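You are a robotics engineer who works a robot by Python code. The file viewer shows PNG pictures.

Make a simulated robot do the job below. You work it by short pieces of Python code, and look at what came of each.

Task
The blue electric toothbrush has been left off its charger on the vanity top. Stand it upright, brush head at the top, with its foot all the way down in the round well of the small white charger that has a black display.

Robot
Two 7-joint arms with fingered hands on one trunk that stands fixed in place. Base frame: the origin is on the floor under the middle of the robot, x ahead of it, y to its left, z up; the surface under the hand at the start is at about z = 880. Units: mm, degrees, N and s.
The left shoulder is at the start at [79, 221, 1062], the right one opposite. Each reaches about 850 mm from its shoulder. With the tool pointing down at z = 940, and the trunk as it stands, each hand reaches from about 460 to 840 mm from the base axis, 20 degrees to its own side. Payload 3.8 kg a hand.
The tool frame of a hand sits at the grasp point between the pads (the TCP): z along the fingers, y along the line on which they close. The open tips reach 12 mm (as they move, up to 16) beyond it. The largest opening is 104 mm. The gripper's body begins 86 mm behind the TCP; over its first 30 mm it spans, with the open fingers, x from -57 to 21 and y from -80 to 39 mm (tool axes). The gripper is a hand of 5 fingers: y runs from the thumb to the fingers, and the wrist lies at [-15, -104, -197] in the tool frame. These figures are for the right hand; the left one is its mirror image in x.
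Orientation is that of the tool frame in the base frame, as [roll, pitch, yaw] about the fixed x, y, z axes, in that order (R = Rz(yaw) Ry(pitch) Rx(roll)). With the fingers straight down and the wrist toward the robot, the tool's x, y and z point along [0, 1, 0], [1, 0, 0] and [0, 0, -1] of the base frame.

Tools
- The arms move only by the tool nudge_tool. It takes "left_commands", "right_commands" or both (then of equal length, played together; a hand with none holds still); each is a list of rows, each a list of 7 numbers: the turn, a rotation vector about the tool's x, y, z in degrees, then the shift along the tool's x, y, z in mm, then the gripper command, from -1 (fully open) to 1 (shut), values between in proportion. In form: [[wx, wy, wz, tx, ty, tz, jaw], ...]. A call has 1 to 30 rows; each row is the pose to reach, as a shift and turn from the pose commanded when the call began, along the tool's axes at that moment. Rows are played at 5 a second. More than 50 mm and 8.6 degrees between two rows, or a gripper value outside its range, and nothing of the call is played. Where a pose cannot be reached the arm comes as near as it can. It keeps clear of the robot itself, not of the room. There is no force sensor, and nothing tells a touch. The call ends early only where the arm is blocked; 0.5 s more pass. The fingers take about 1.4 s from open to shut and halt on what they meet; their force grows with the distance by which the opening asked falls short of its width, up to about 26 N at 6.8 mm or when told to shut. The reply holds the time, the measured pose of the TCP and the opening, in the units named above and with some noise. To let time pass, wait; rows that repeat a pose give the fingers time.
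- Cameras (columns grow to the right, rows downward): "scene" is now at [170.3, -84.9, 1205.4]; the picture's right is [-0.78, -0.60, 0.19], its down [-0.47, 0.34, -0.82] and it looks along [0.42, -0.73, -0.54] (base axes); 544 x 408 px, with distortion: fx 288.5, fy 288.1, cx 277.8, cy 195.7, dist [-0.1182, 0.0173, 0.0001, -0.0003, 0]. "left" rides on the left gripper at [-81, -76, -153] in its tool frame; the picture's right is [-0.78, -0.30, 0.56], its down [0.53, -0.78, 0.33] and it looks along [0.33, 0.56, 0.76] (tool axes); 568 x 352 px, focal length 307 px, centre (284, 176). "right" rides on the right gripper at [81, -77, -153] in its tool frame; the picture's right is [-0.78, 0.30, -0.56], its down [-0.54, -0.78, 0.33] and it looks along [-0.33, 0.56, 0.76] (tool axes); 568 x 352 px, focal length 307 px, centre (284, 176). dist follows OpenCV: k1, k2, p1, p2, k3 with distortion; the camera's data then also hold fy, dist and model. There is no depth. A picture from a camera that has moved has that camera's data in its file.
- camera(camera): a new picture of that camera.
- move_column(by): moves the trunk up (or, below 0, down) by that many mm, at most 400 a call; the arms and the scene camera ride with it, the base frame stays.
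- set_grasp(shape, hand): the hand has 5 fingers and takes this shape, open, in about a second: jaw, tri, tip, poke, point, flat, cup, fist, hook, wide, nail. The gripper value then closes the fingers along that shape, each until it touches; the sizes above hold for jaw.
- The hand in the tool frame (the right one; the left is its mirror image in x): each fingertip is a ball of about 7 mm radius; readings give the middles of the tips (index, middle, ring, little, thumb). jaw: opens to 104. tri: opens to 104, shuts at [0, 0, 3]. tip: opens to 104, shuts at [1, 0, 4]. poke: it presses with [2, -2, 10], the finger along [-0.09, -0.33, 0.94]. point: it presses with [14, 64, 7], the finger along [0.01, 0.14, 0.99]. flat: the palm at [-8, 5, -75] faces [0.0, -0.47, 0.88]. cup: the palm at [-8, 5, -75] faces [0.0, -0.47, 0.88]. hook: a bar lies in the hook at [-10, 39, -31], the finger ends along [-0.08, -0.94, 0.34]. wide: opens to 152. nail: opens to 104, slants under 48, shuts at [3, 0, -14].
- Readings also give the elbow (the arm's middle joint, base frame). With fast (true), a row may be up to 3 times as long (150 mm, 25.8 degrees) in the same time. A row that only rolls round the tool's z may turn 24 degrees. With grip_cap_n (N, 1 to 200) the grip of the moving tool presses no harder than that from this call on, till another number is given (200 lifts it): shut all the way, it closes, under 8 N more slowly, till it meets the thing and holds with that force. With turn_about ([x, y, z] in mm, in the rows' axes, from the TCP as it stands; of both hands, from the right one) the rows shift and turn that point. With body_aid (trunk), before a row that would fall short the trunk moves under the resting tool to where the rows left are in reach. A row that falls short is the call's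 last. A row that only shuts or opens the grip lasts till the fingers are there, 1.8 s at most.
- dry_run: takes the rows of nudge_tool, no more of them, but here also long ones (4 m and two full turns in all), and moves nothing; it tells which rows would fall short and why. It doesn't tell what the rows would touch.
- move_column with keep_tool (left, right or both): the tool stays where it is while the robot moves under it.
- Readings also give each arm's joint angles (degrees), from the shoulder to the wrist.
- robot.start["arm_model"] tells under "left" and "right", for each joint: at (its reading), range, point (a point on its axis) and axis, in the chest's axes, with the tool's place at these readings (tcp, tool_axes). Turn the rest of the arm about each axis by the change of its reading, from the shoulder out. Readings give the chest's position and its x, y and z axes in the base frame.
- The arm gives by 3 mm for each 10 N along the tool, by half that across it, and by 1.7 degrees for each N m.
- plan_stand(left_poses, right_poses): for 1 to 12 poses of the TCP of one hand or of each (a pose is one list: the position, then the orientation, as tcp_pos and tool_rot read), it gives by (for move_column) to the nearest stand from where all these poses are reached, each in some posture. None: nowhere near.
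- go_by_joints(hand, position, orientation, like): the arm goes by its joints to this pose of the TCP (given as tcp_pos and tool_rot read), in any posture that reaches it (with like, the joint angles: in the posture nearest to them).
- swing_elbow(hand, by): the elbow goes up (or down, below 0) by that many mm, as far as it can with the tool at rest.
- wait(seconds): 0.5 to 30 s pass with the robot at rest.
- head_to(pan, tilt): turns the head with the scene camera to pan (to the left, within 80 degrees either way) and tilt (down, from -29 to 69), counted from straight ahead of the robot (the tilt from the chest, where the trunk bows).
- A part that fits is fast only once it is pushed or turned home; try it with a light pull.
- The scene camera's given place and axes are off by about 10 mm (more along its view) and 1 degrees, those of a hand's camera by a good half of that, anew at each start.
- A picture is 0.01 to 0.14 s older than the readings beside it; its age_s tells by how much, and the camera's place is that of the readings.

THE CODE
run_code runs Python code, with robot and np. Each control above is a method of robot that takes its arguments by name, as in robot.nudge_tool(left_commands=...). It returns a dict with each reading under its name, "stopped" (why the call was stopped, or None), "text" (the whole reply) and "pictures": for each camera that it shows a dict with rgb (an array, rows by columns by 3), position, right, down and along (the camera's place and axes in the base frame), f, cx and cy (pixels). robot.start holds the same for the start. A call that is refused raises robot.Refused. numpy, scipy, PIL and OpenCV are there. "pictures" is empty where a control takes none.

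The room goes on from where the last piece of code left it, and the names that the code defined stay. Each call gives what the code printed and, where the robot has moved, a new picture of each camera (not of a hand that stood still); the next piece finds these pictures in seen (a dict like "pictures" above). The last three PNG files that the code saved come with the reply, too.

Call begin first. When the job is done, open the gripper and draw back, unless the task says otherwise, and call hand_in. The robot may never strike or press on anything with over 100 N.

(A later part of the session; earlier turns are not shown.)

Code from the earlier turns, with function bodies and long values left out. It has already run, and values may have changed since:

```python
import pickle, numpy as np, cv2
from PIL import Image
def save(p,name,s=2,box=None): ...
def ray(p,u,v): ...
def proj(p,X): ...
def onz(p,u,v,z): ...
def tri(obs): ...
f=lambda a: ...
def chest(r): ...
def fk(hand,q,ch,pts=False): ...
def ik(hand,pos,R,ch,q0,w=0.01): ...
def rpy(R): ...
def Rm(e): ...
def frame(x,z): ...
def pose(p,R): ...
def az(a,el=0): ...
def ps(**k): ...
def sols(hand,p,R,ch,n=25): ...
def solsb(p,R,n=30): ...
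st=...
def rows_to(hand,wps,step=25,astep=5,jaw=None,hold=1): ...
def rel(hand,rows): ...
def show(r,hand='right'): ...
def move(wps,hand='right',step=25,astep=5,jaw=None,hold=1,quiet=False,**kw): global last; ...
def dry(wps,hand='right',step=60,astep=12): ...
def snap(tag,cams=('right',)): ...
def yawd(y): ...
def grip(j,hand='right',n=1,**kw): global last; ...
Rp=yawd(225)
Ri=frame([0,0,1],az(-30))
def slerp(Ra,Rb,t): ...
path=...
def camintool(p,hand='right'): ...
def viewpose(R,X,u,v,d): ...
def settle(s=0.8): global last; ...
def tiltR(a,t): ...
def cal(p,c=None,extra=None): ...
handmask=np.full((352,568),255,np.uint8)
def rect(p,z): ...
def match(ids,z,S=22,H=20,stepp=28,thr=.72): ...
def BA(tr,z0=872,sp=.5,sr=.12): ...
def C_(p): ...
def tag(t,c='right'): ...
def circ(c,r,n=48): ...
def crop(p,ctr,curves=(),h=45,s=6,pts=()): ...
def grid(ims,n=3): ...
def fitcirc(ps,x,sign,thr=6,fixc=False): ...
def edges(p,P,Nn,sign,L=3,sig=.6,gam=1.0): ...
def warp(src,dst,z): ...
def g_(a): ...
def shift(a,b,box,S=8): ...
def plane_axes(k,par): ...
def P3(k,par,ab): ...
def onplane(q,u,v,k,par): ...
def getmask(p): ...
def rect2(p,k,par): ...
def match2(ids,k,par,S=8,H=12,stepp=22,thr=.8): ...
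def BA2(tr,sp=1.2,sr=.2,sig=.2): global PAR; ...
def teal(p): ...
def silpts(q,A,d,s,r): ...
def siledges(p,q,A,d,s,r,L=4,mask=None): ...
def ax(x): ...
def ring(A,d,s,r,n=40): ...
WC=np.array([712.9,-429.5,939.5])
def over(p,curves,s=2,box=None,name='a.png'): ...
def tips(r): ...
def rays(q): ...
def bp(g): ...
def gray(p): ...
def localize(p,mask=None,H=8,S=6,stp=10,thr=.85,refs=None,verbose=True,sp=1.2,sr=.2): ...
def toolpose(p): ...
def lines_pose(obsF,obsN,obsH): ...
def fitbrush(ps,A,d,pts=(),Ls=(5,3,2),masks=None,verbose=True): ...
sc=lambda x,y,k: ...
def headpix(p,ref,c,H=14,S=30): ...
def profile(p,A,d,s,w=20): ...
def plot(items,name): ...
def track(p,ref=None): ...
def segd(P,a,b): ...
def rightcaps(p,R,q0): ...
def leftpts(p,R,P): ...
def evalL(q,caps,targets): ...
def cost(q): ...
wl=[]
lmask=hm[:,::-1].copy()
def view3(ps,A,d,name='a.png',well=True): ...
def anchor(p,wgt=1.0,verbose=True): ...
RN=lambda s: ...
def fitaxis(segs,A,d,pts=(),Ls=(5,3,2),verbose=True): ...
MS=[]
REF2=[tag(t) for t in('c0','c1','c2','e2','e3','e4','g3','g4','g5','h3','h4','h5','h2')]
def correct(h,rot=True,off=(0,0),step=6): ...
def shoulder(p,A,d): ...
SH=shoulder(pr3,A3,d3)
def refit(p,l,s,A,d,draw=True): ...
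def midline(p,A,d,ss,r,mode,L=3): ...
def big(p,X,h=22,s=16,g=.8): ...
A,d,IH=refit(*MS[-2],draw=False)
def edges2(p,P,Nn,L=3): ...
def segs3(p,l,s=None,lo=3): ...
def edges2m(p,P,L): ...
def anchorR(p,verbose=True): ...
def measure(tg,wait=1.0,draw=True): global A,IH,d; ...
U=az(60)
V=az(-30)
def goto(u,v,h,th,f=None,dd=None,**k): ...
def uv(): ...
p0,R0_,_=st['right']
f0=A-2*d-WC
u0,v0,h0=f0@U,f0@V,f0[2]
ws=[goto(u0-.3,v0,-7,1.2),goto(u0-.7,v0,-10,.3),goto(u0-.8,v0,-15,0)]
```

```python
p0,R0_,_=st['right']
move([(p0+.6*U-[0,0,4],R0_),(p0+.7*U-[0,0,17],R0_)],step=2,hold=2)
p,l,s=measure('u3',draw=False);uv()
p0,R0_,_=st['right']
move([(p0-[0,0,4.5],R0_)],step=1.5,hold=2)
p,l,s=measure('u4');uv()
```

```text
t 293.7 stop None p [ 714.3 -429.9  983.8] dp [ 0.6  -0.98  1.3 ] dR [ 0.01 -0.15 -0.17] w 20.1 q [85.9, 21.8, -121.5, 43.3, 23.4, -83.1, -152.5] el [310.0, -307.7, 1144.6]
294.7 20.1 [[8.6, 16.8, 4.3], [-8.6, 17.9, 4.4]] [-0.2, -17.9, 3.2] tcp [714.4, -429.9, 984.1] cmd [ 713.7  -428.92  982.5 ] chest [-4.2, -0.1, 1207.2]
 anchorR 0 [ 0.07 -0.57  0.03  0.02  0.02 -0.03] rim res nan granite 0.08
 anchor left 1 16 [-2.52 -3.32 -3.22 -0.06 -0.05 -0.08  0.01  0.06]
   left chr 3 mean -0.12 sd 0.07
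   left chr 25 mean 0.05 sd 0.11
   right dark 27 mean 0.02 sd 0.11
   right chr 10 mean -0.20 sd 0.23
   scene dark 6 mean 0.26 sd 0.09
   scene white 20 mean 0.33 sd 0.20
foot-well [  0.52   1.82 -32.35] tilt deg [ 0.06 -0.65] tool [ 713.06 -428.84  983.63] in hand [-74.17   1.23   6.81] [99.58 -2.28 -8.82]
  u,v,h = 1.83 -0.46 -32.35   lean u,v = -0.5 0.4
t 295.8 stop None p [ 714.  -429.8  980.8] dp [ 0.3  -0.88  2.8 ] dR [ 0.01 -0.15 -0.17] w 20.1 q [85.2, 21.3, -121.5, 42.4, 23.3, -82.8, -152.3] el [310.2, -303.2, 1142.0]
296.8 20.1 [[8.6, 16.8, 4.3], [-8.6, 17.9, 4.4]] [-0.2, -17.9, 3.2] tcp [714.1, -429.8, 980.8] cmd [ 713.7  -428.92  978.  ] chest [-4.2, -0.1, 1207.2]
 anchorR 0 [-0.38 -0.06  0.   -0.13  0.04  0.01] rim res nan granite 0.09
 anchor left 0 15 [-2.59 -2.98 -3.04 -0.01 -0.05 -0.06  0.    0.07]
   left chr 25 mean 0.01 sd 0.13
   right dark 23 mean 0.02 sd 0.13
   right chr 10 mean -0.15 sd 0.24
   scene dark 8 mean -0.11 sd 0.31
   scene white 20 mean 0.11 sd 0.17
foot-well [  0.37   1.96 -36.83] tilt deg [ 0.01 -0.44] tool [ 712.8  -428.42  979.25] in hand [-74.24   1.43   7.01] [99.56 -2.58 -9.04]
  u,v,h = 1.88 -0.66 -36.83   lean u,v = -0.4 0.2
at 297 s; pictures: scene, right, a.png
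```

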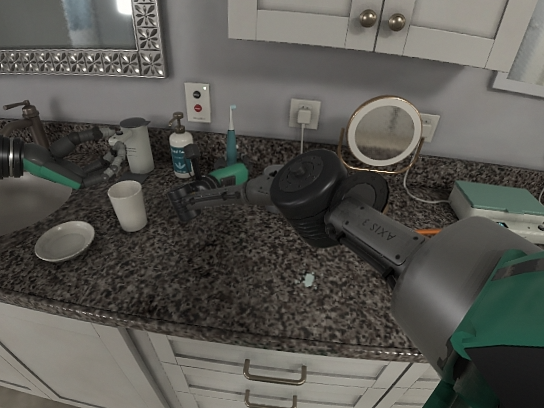

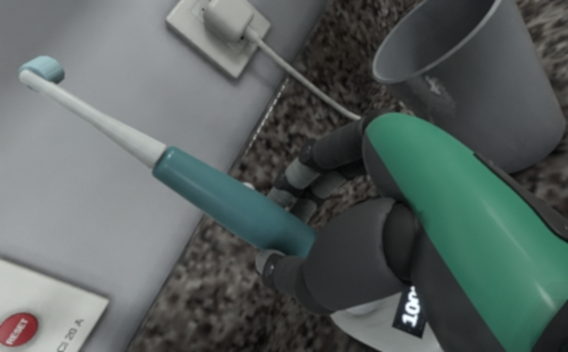

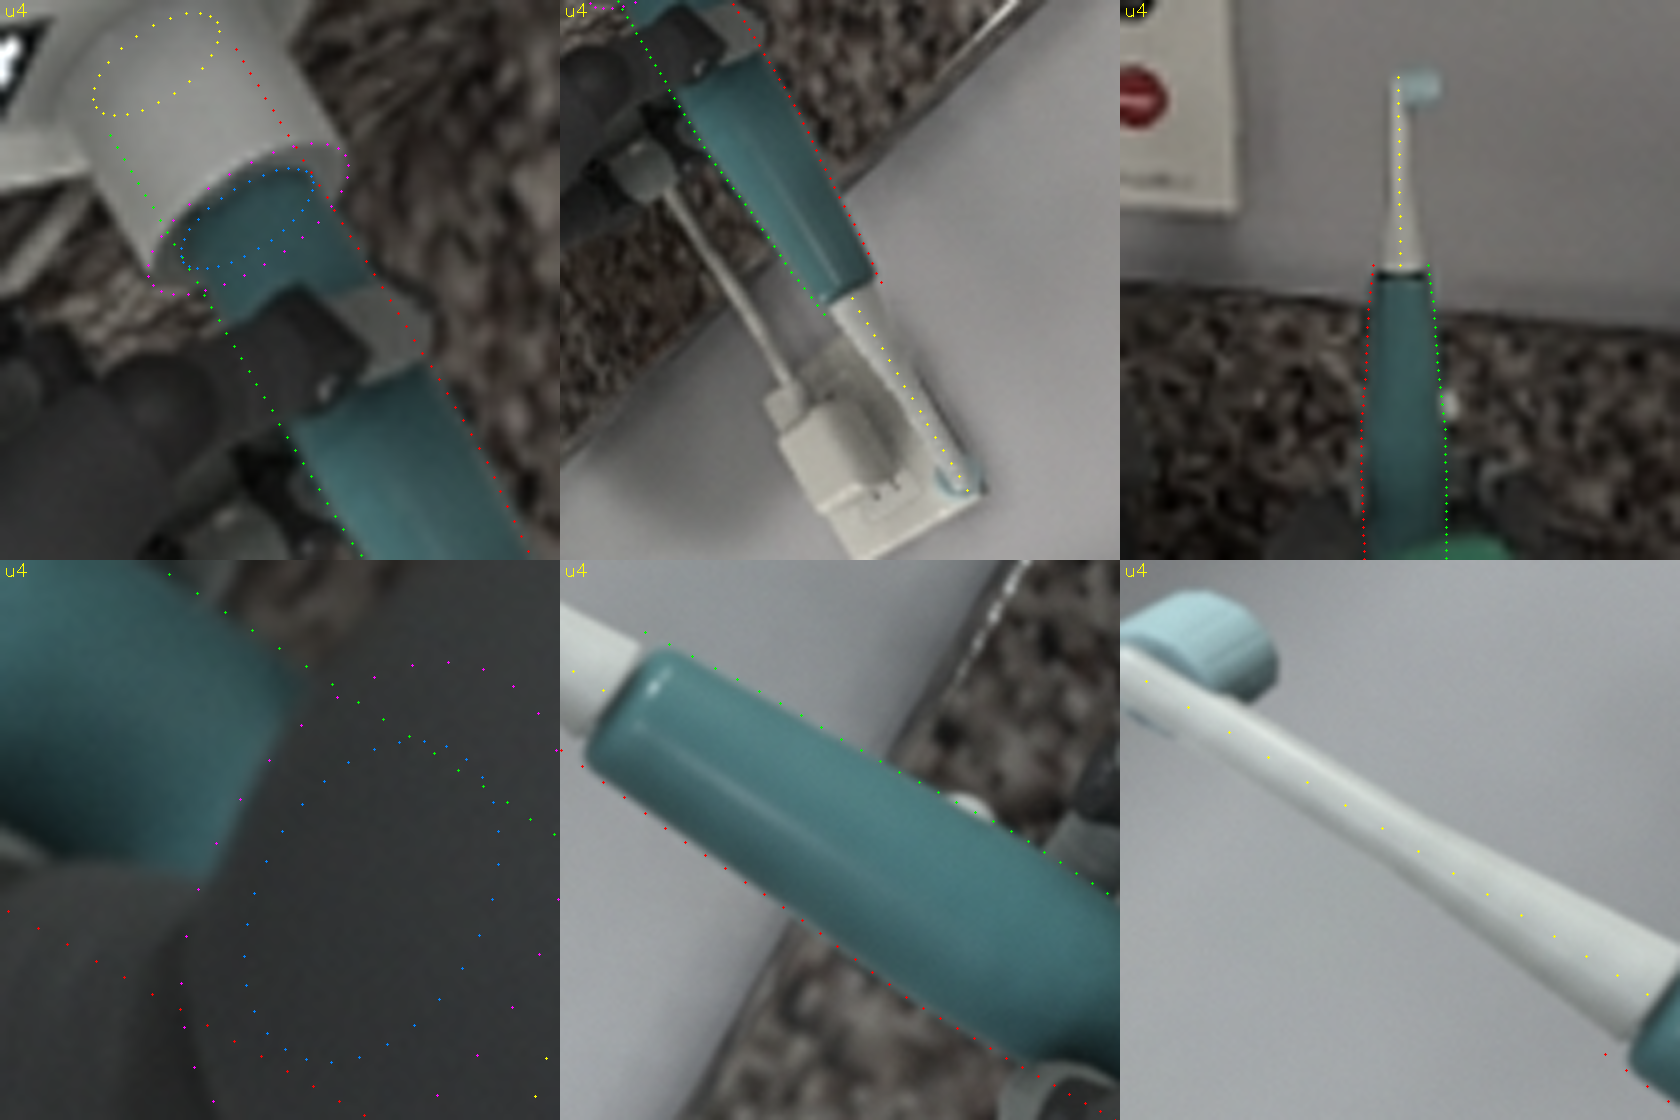

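```python
p0,R0_,_=st['right']
move([(p0-[0,0,3.5],R0_)],step=1.2,hold=2)
p,l,s=measure('u5',draw=False);uv();save(p,'a.png',2)
```

```text
t 298.0 stop None p [ 713.8 -430.2  977.3] dp [ 0.1  -1.28  2.8 ] dR [-0.   -0.29 -0.07] w 20.1 q [84.7, 20.8, -121.4, 41.2, 23.2, -82.4, -152.3] el [310.4, -298.3, 1141.4]
299.0 20.9 [[7.7, 17.9, 4.4], [-8.6, 17.9, 4.4]] [0.8, -17.8, 3.3] tcp [713.7, -430.2, 977.1] cmd [ 713.7  -428.92  974.5 ] chest [-4.8, 0.3, 1207.2]
 anchorR 0 [-0.38 -0.4  -0.42 -0.04  0.06 -0.03] rim res nan granite 0.07
 anchor left 0 15 [-1.16 -5.19 -2.41 -0.07 -0.04 -0.05  0.    0.13]
   left chr 25 mean 0.01 sd 0.12
   right dark 24 mean 0.02 sd 0.15
   right chr 10 mean 0.03 sd 0.26
   scene dark 6 mean -0.20 sd 0.39
   scene white 20 mean 0.30 sd 0.17
foot-well [  0.25   2.75 -38.19] tilt deg [-0.12 -0.91] tool [ 712.93 -428.41  976.78] in hand [-73.21   0.74   6.3 ] [99.6  -1.59 -8.8 ]
  u,v,h = 2.51 -1.15 -38.19   lean u,v = -0.9 0.3
at 299 s; pictures: scene, a.png
```

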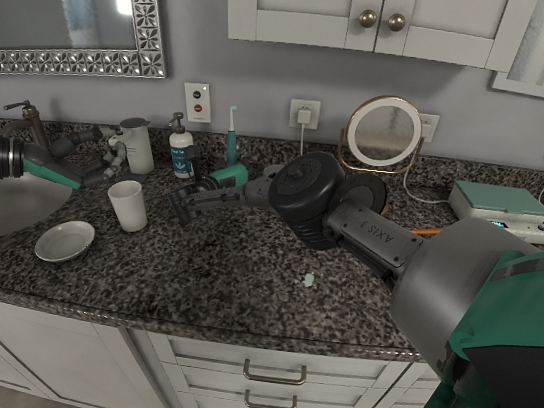

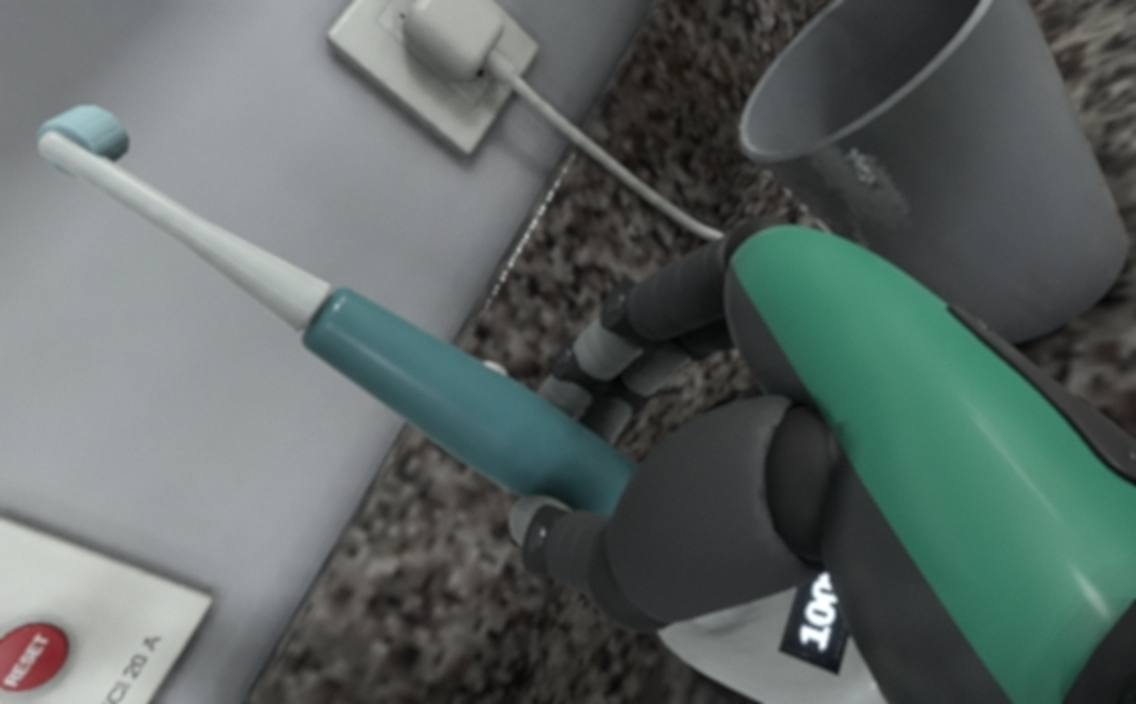

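```python
p0,R0_,_=st['right']
move([(p0+[0,0,1.5],R0_)],hold=1,grip_cap_n=3)
for j in(.6,.5,.35,.15,-.1):
    r=grip(j,n=2);print(j,r['right_grip_width'],r['right_fingertips'][:2],r['right_fingertips'][4])
settle(1);p,l,s=snap('w1',('right','left','scene'));save(p,'a.png',2)
p0,R0_,_=st['right']
move([(p0-40*V+[0,0,4],R0_)],step=8,hold=1);settle(1);p,l,s=snap('w2',('right','left','scene'));save(p,'b.png',2);save(l,'c.png',2)
```

```text
t 299.9 stop None p [ 713.3 -429.8  977.4] dp [-0.4  -0.88  1.4 ] dR [ 0.03 -0.17 -0.17] w 20.3 q [84.9, 21.1, -121.4, 41.9, 23.2, -82.7, -152.2] el [307.8, -300.9, 1138.5]
0.6 20.4 [[9.2, 16.5, 3.5], [-7.6, 18.9, 4.6]] [0.0, -20.0, 3.2]
0.5 27.2 [[8.0, 19.4, 3.2], [-8.2, 21.6, 5.2]] [1.2, -20.5, 3.4]
0.35 35.0 [[9.3, 24.2, 4.0], [-8.2, 25.1, 3.1]] [1.3, -25.2, 3.3]
0.15 44.2 [[8.9, 29.7, 4.1], [-8.4, 28.9, 3.7]] [-0.3, -29.9, 3.2]
-0.1 56.1 [[8.7, 34.0, 3.7], [-9.7, 34.9, 4.2]] [-1.0, -37.4, 3.4]
t 307.6 stop None p [ 678.5 -409.1  981.3] dp [-0.55 -0.18  1.3 ] dR [ 0.16 -0.33 -0.28] w 55.9 q [90.1, 27.1, -124.6, 60.4, 24.2, -92.4, -147.5] el [299.9, -334.5, 1161.8]
at 309 s; pictures: scene, right, a.png, b.png, c.png
```

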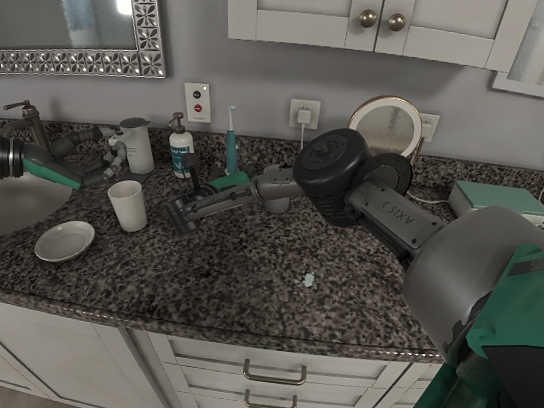

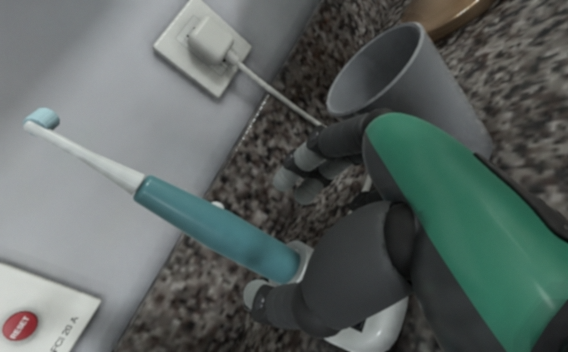

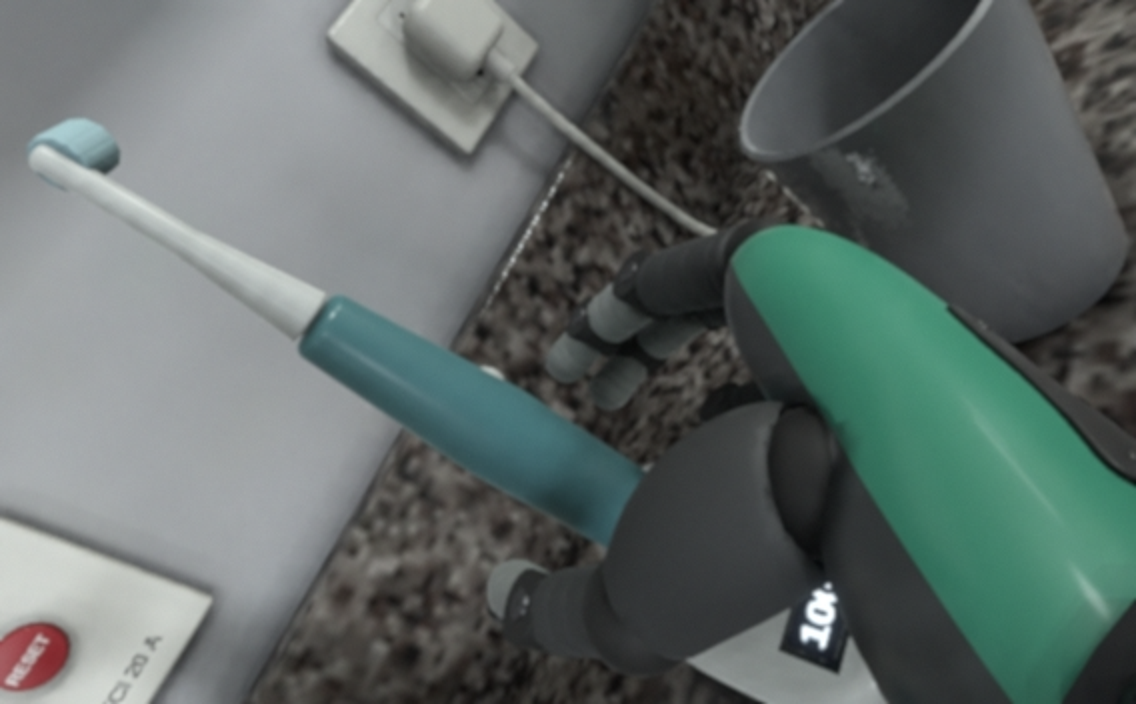

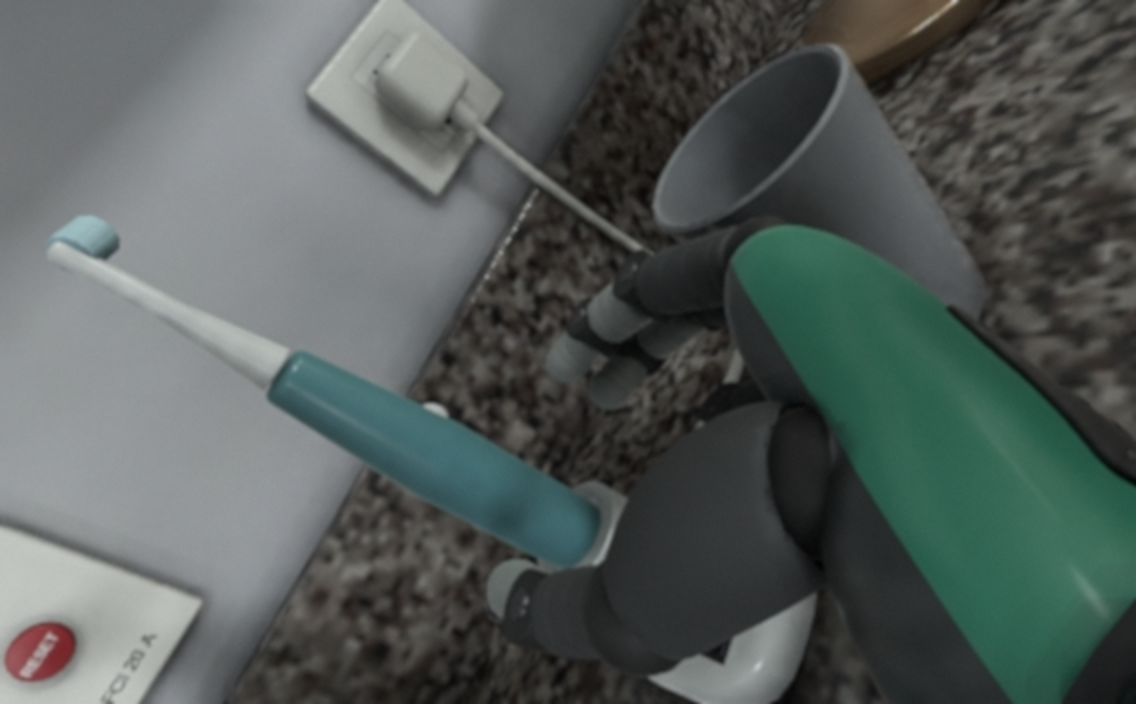

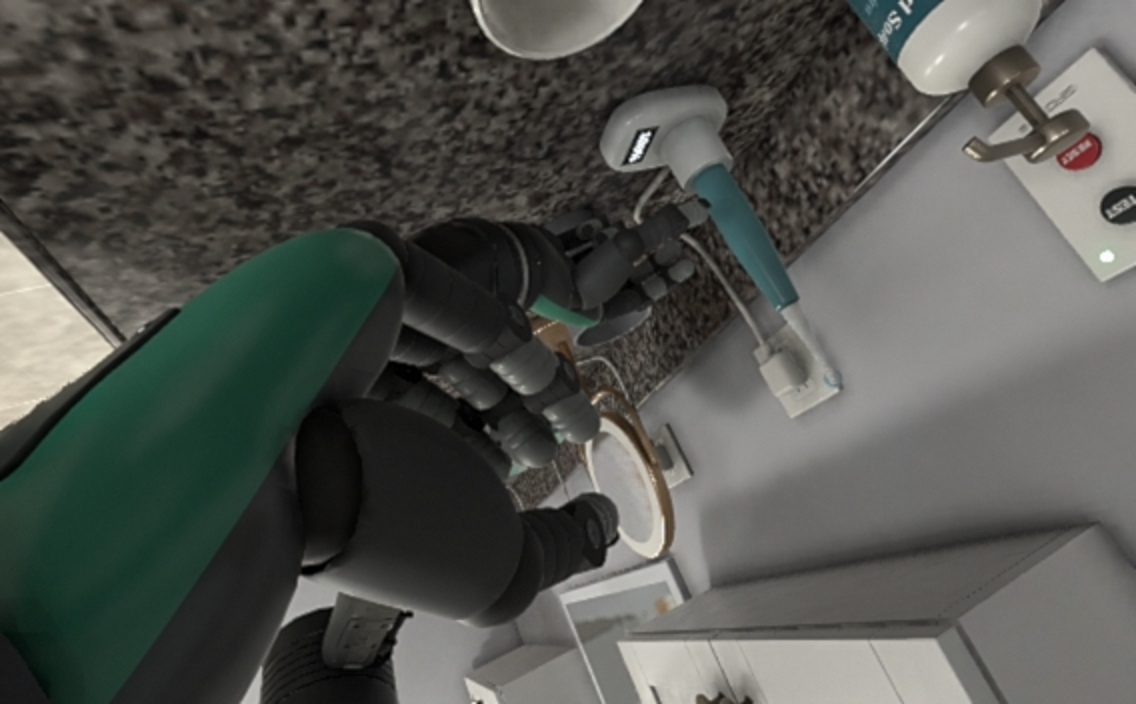

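```python
move(wl[::-1]+[(np.array([484,-5,1259.]),yawd(90))],hand='left',step=30,astep=6)
grip(-1,hand='left',n=1)
p0,R0_,_=st['right']
move([(p0-15*V+[0,0,25],R0_),([620,-360,1040],Ri)],step=12);settle(1);pf=snap('x1');save(pf,'a.png',2)
move([([590,-355,1060],Ri)]+path[::-1][1:]+[([385,-360,1010],Rp),([385,-360,1050],yawd(170)),([370,-390,1130],yawd(100))],astep=4)
grip(-1,n=2);settle(2);p,s=snap('x2',('right','scene'));save(s,'b.png',2);save(p,'c.png',2)
```

```text
t 316.2 stop None p [ 485.4   -4.  1259.8] dp [1.4 1.  0.8] dR [0.1 0.  0.4] w 14.3 q [116.4, 19.9, -71.7, 90.7, 75.0, -102.9, 67.0] el [296.1, 294.2, 1315.1]
t 324.1 stop None p [ 618.7 -362.  1043.4] dp [-1.3 -2.   3.4] dR [-0.01 -0.2   0.1 ] w 55.9 q [99.1, 32.9, -125.7, 84.5, 22.0, -110.9, -144.3] el [295.4, -360.8, 1204.4]
t 342.2 stop None p [ 370.3 -389.  1132.5] dp [0.3 1.  2.5] dR [ 0.13 -0.18 -0.4 ] w 55.9 q [102.5, 106.8, -71.4, 126.3, 96.7, -75.3, 11.7] el [-21.2, -508.9, 1202.5]
at 347 s; pictures: scene, right, left, a.png, b.png, c.png
```

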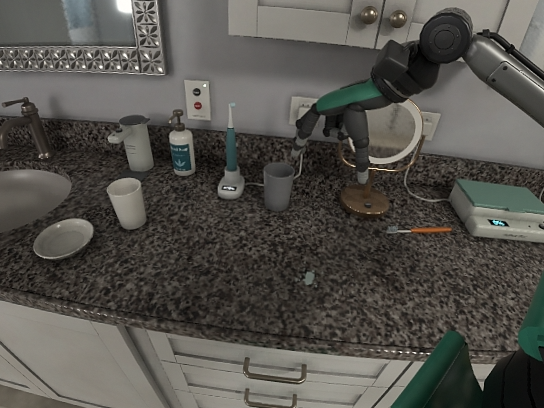

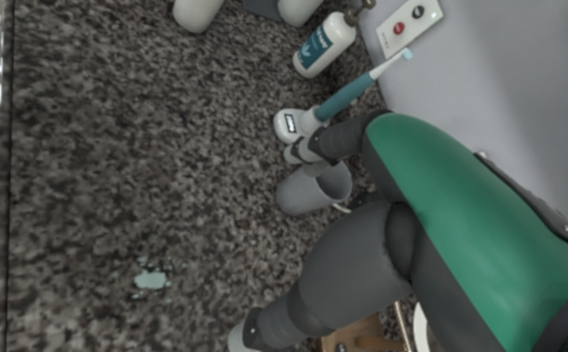

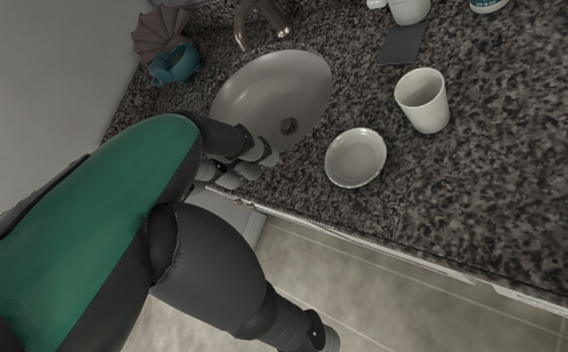

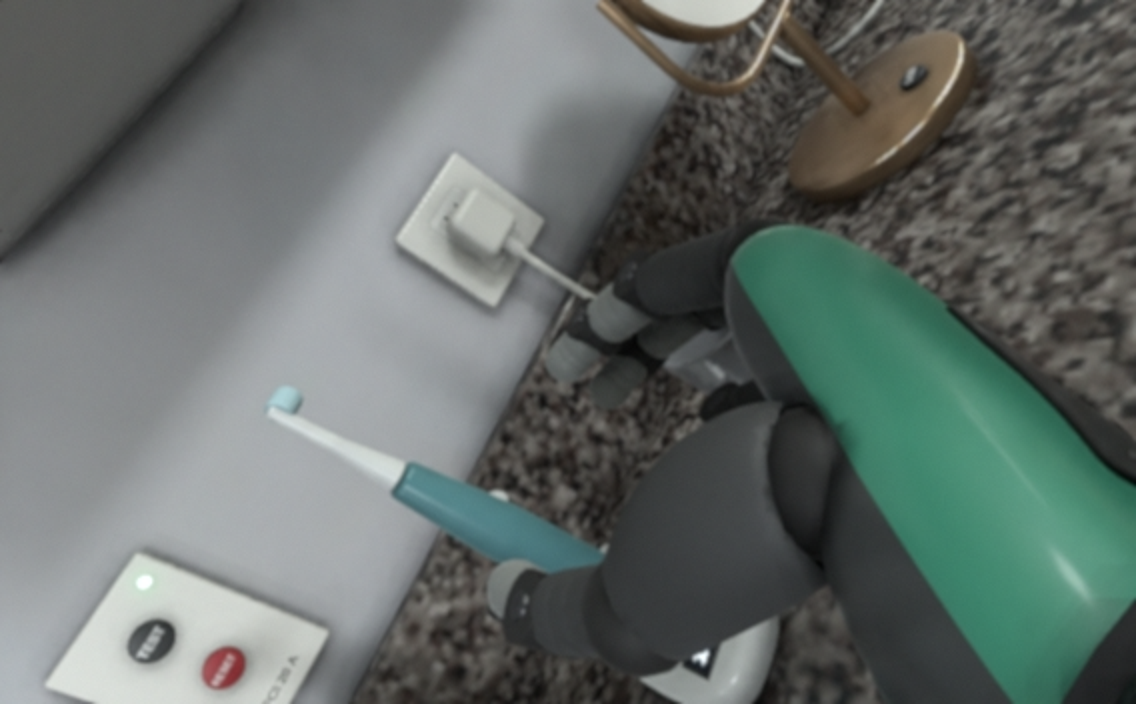

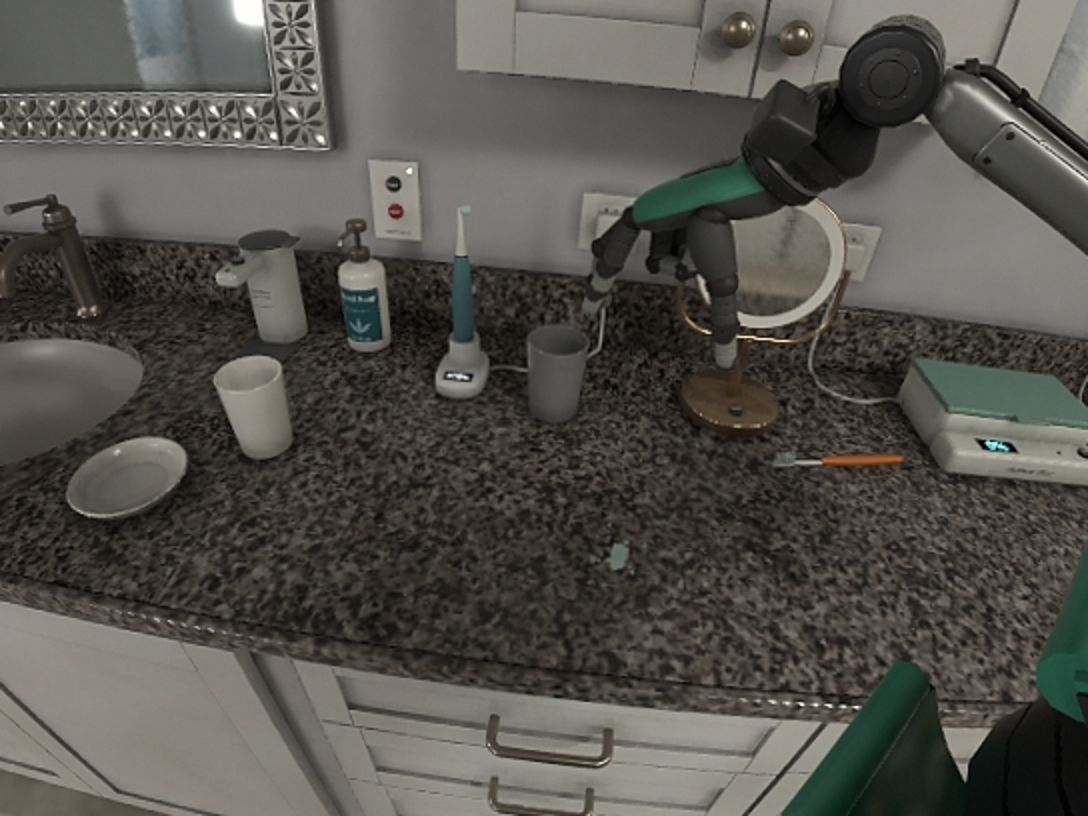

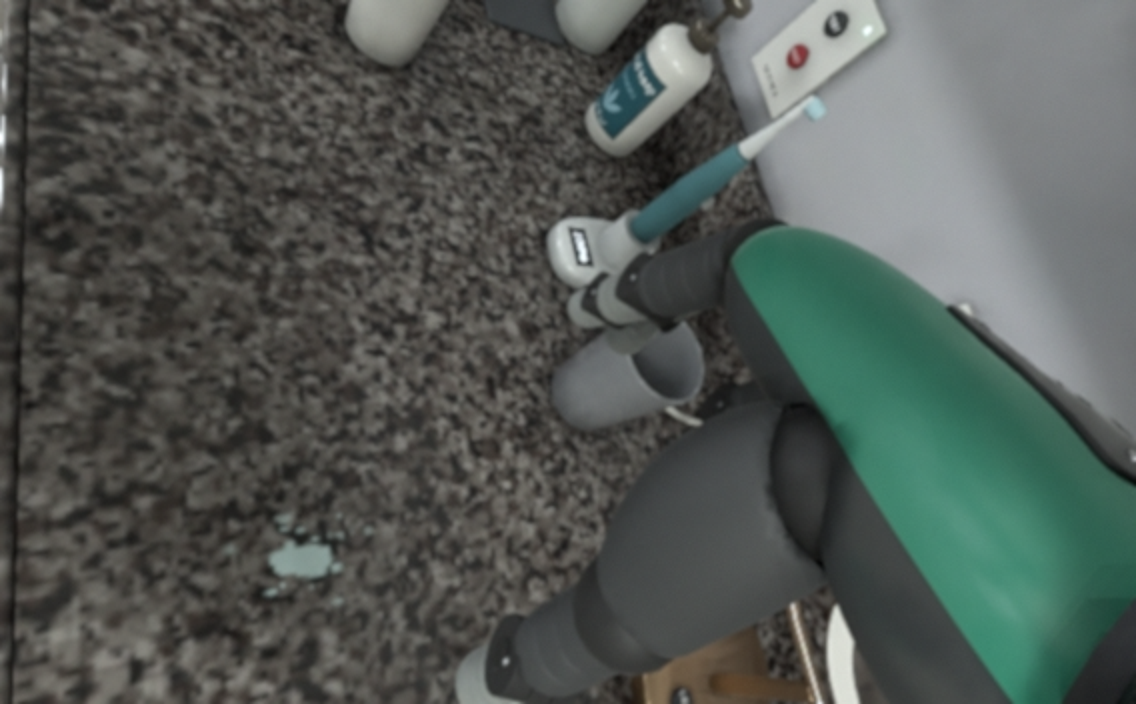

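```python
w2,w2l=tag('w2'),tag('w2','left')
for q_ in(w2,pf,p): q_['mask']=handmask;localize(q_,stp=10,H=7,refs=REF2,verbose=False)
w2l['mask']=lmask;localize(w2l,stp=12,H=7,S=6,thr=.75,sp=3,sr=.5,refs=REF2,verbose=False);localize(s,stp=12,H=7,S=4,thr=.8,refs=REF2,verbose=False)
sg=[(w2l,np.arange(66,146,2.),'chr',1),(w2,np.arange(56,146,2.),'chr',1),(pf,np.arange(112,146,2.),'chr',1),(p,np.arange(50,146,2.),'chr',1),(s,np.arange(50,146,2.),'chr',1)]
Af=np.r_[WC[:2],WC[2]-36];df=np.array([0,0,1.])
for L in(4,3,2):
    Af=Af+df*(shoulder(w2,Af,df)-SH);Af,df=fitaxis(sg,Af,df,[(w2,150,*proj(C_(w2),Af+150*df)[0])],Ls=(L,),verbose=False)
print('foot - rim centre',Af-2*df-WC,'lean deg',np.degrees(df[:2]))
s0=tag('c0','scene')
Image.fromarray(np.vstack([cv2.resize(x['rgb'][70:280],None,fx=2.5,fy=2.5,interpolation=cv2.INTER_CUBIC) for x in(s0,s)])).save('a.png')
```

```text
foot - rim centre [  0.72   1.09 -38.14] lean deg [0.31 0.17]
at 347 s; pictures: a.png
```

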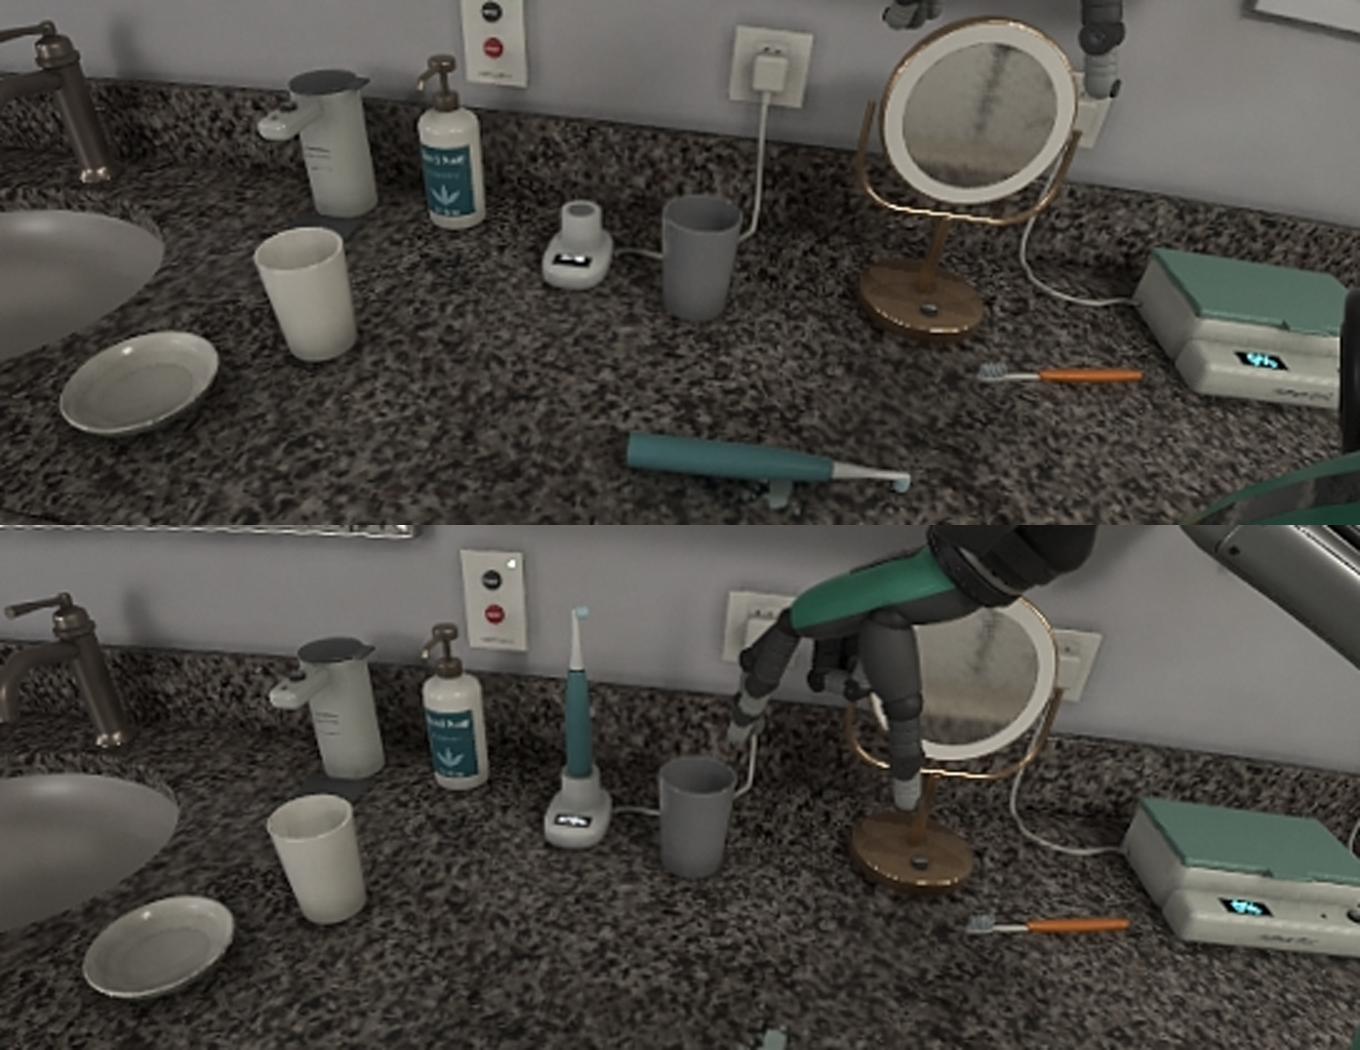

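Request:
hand_in()

```text
Handed in.
```

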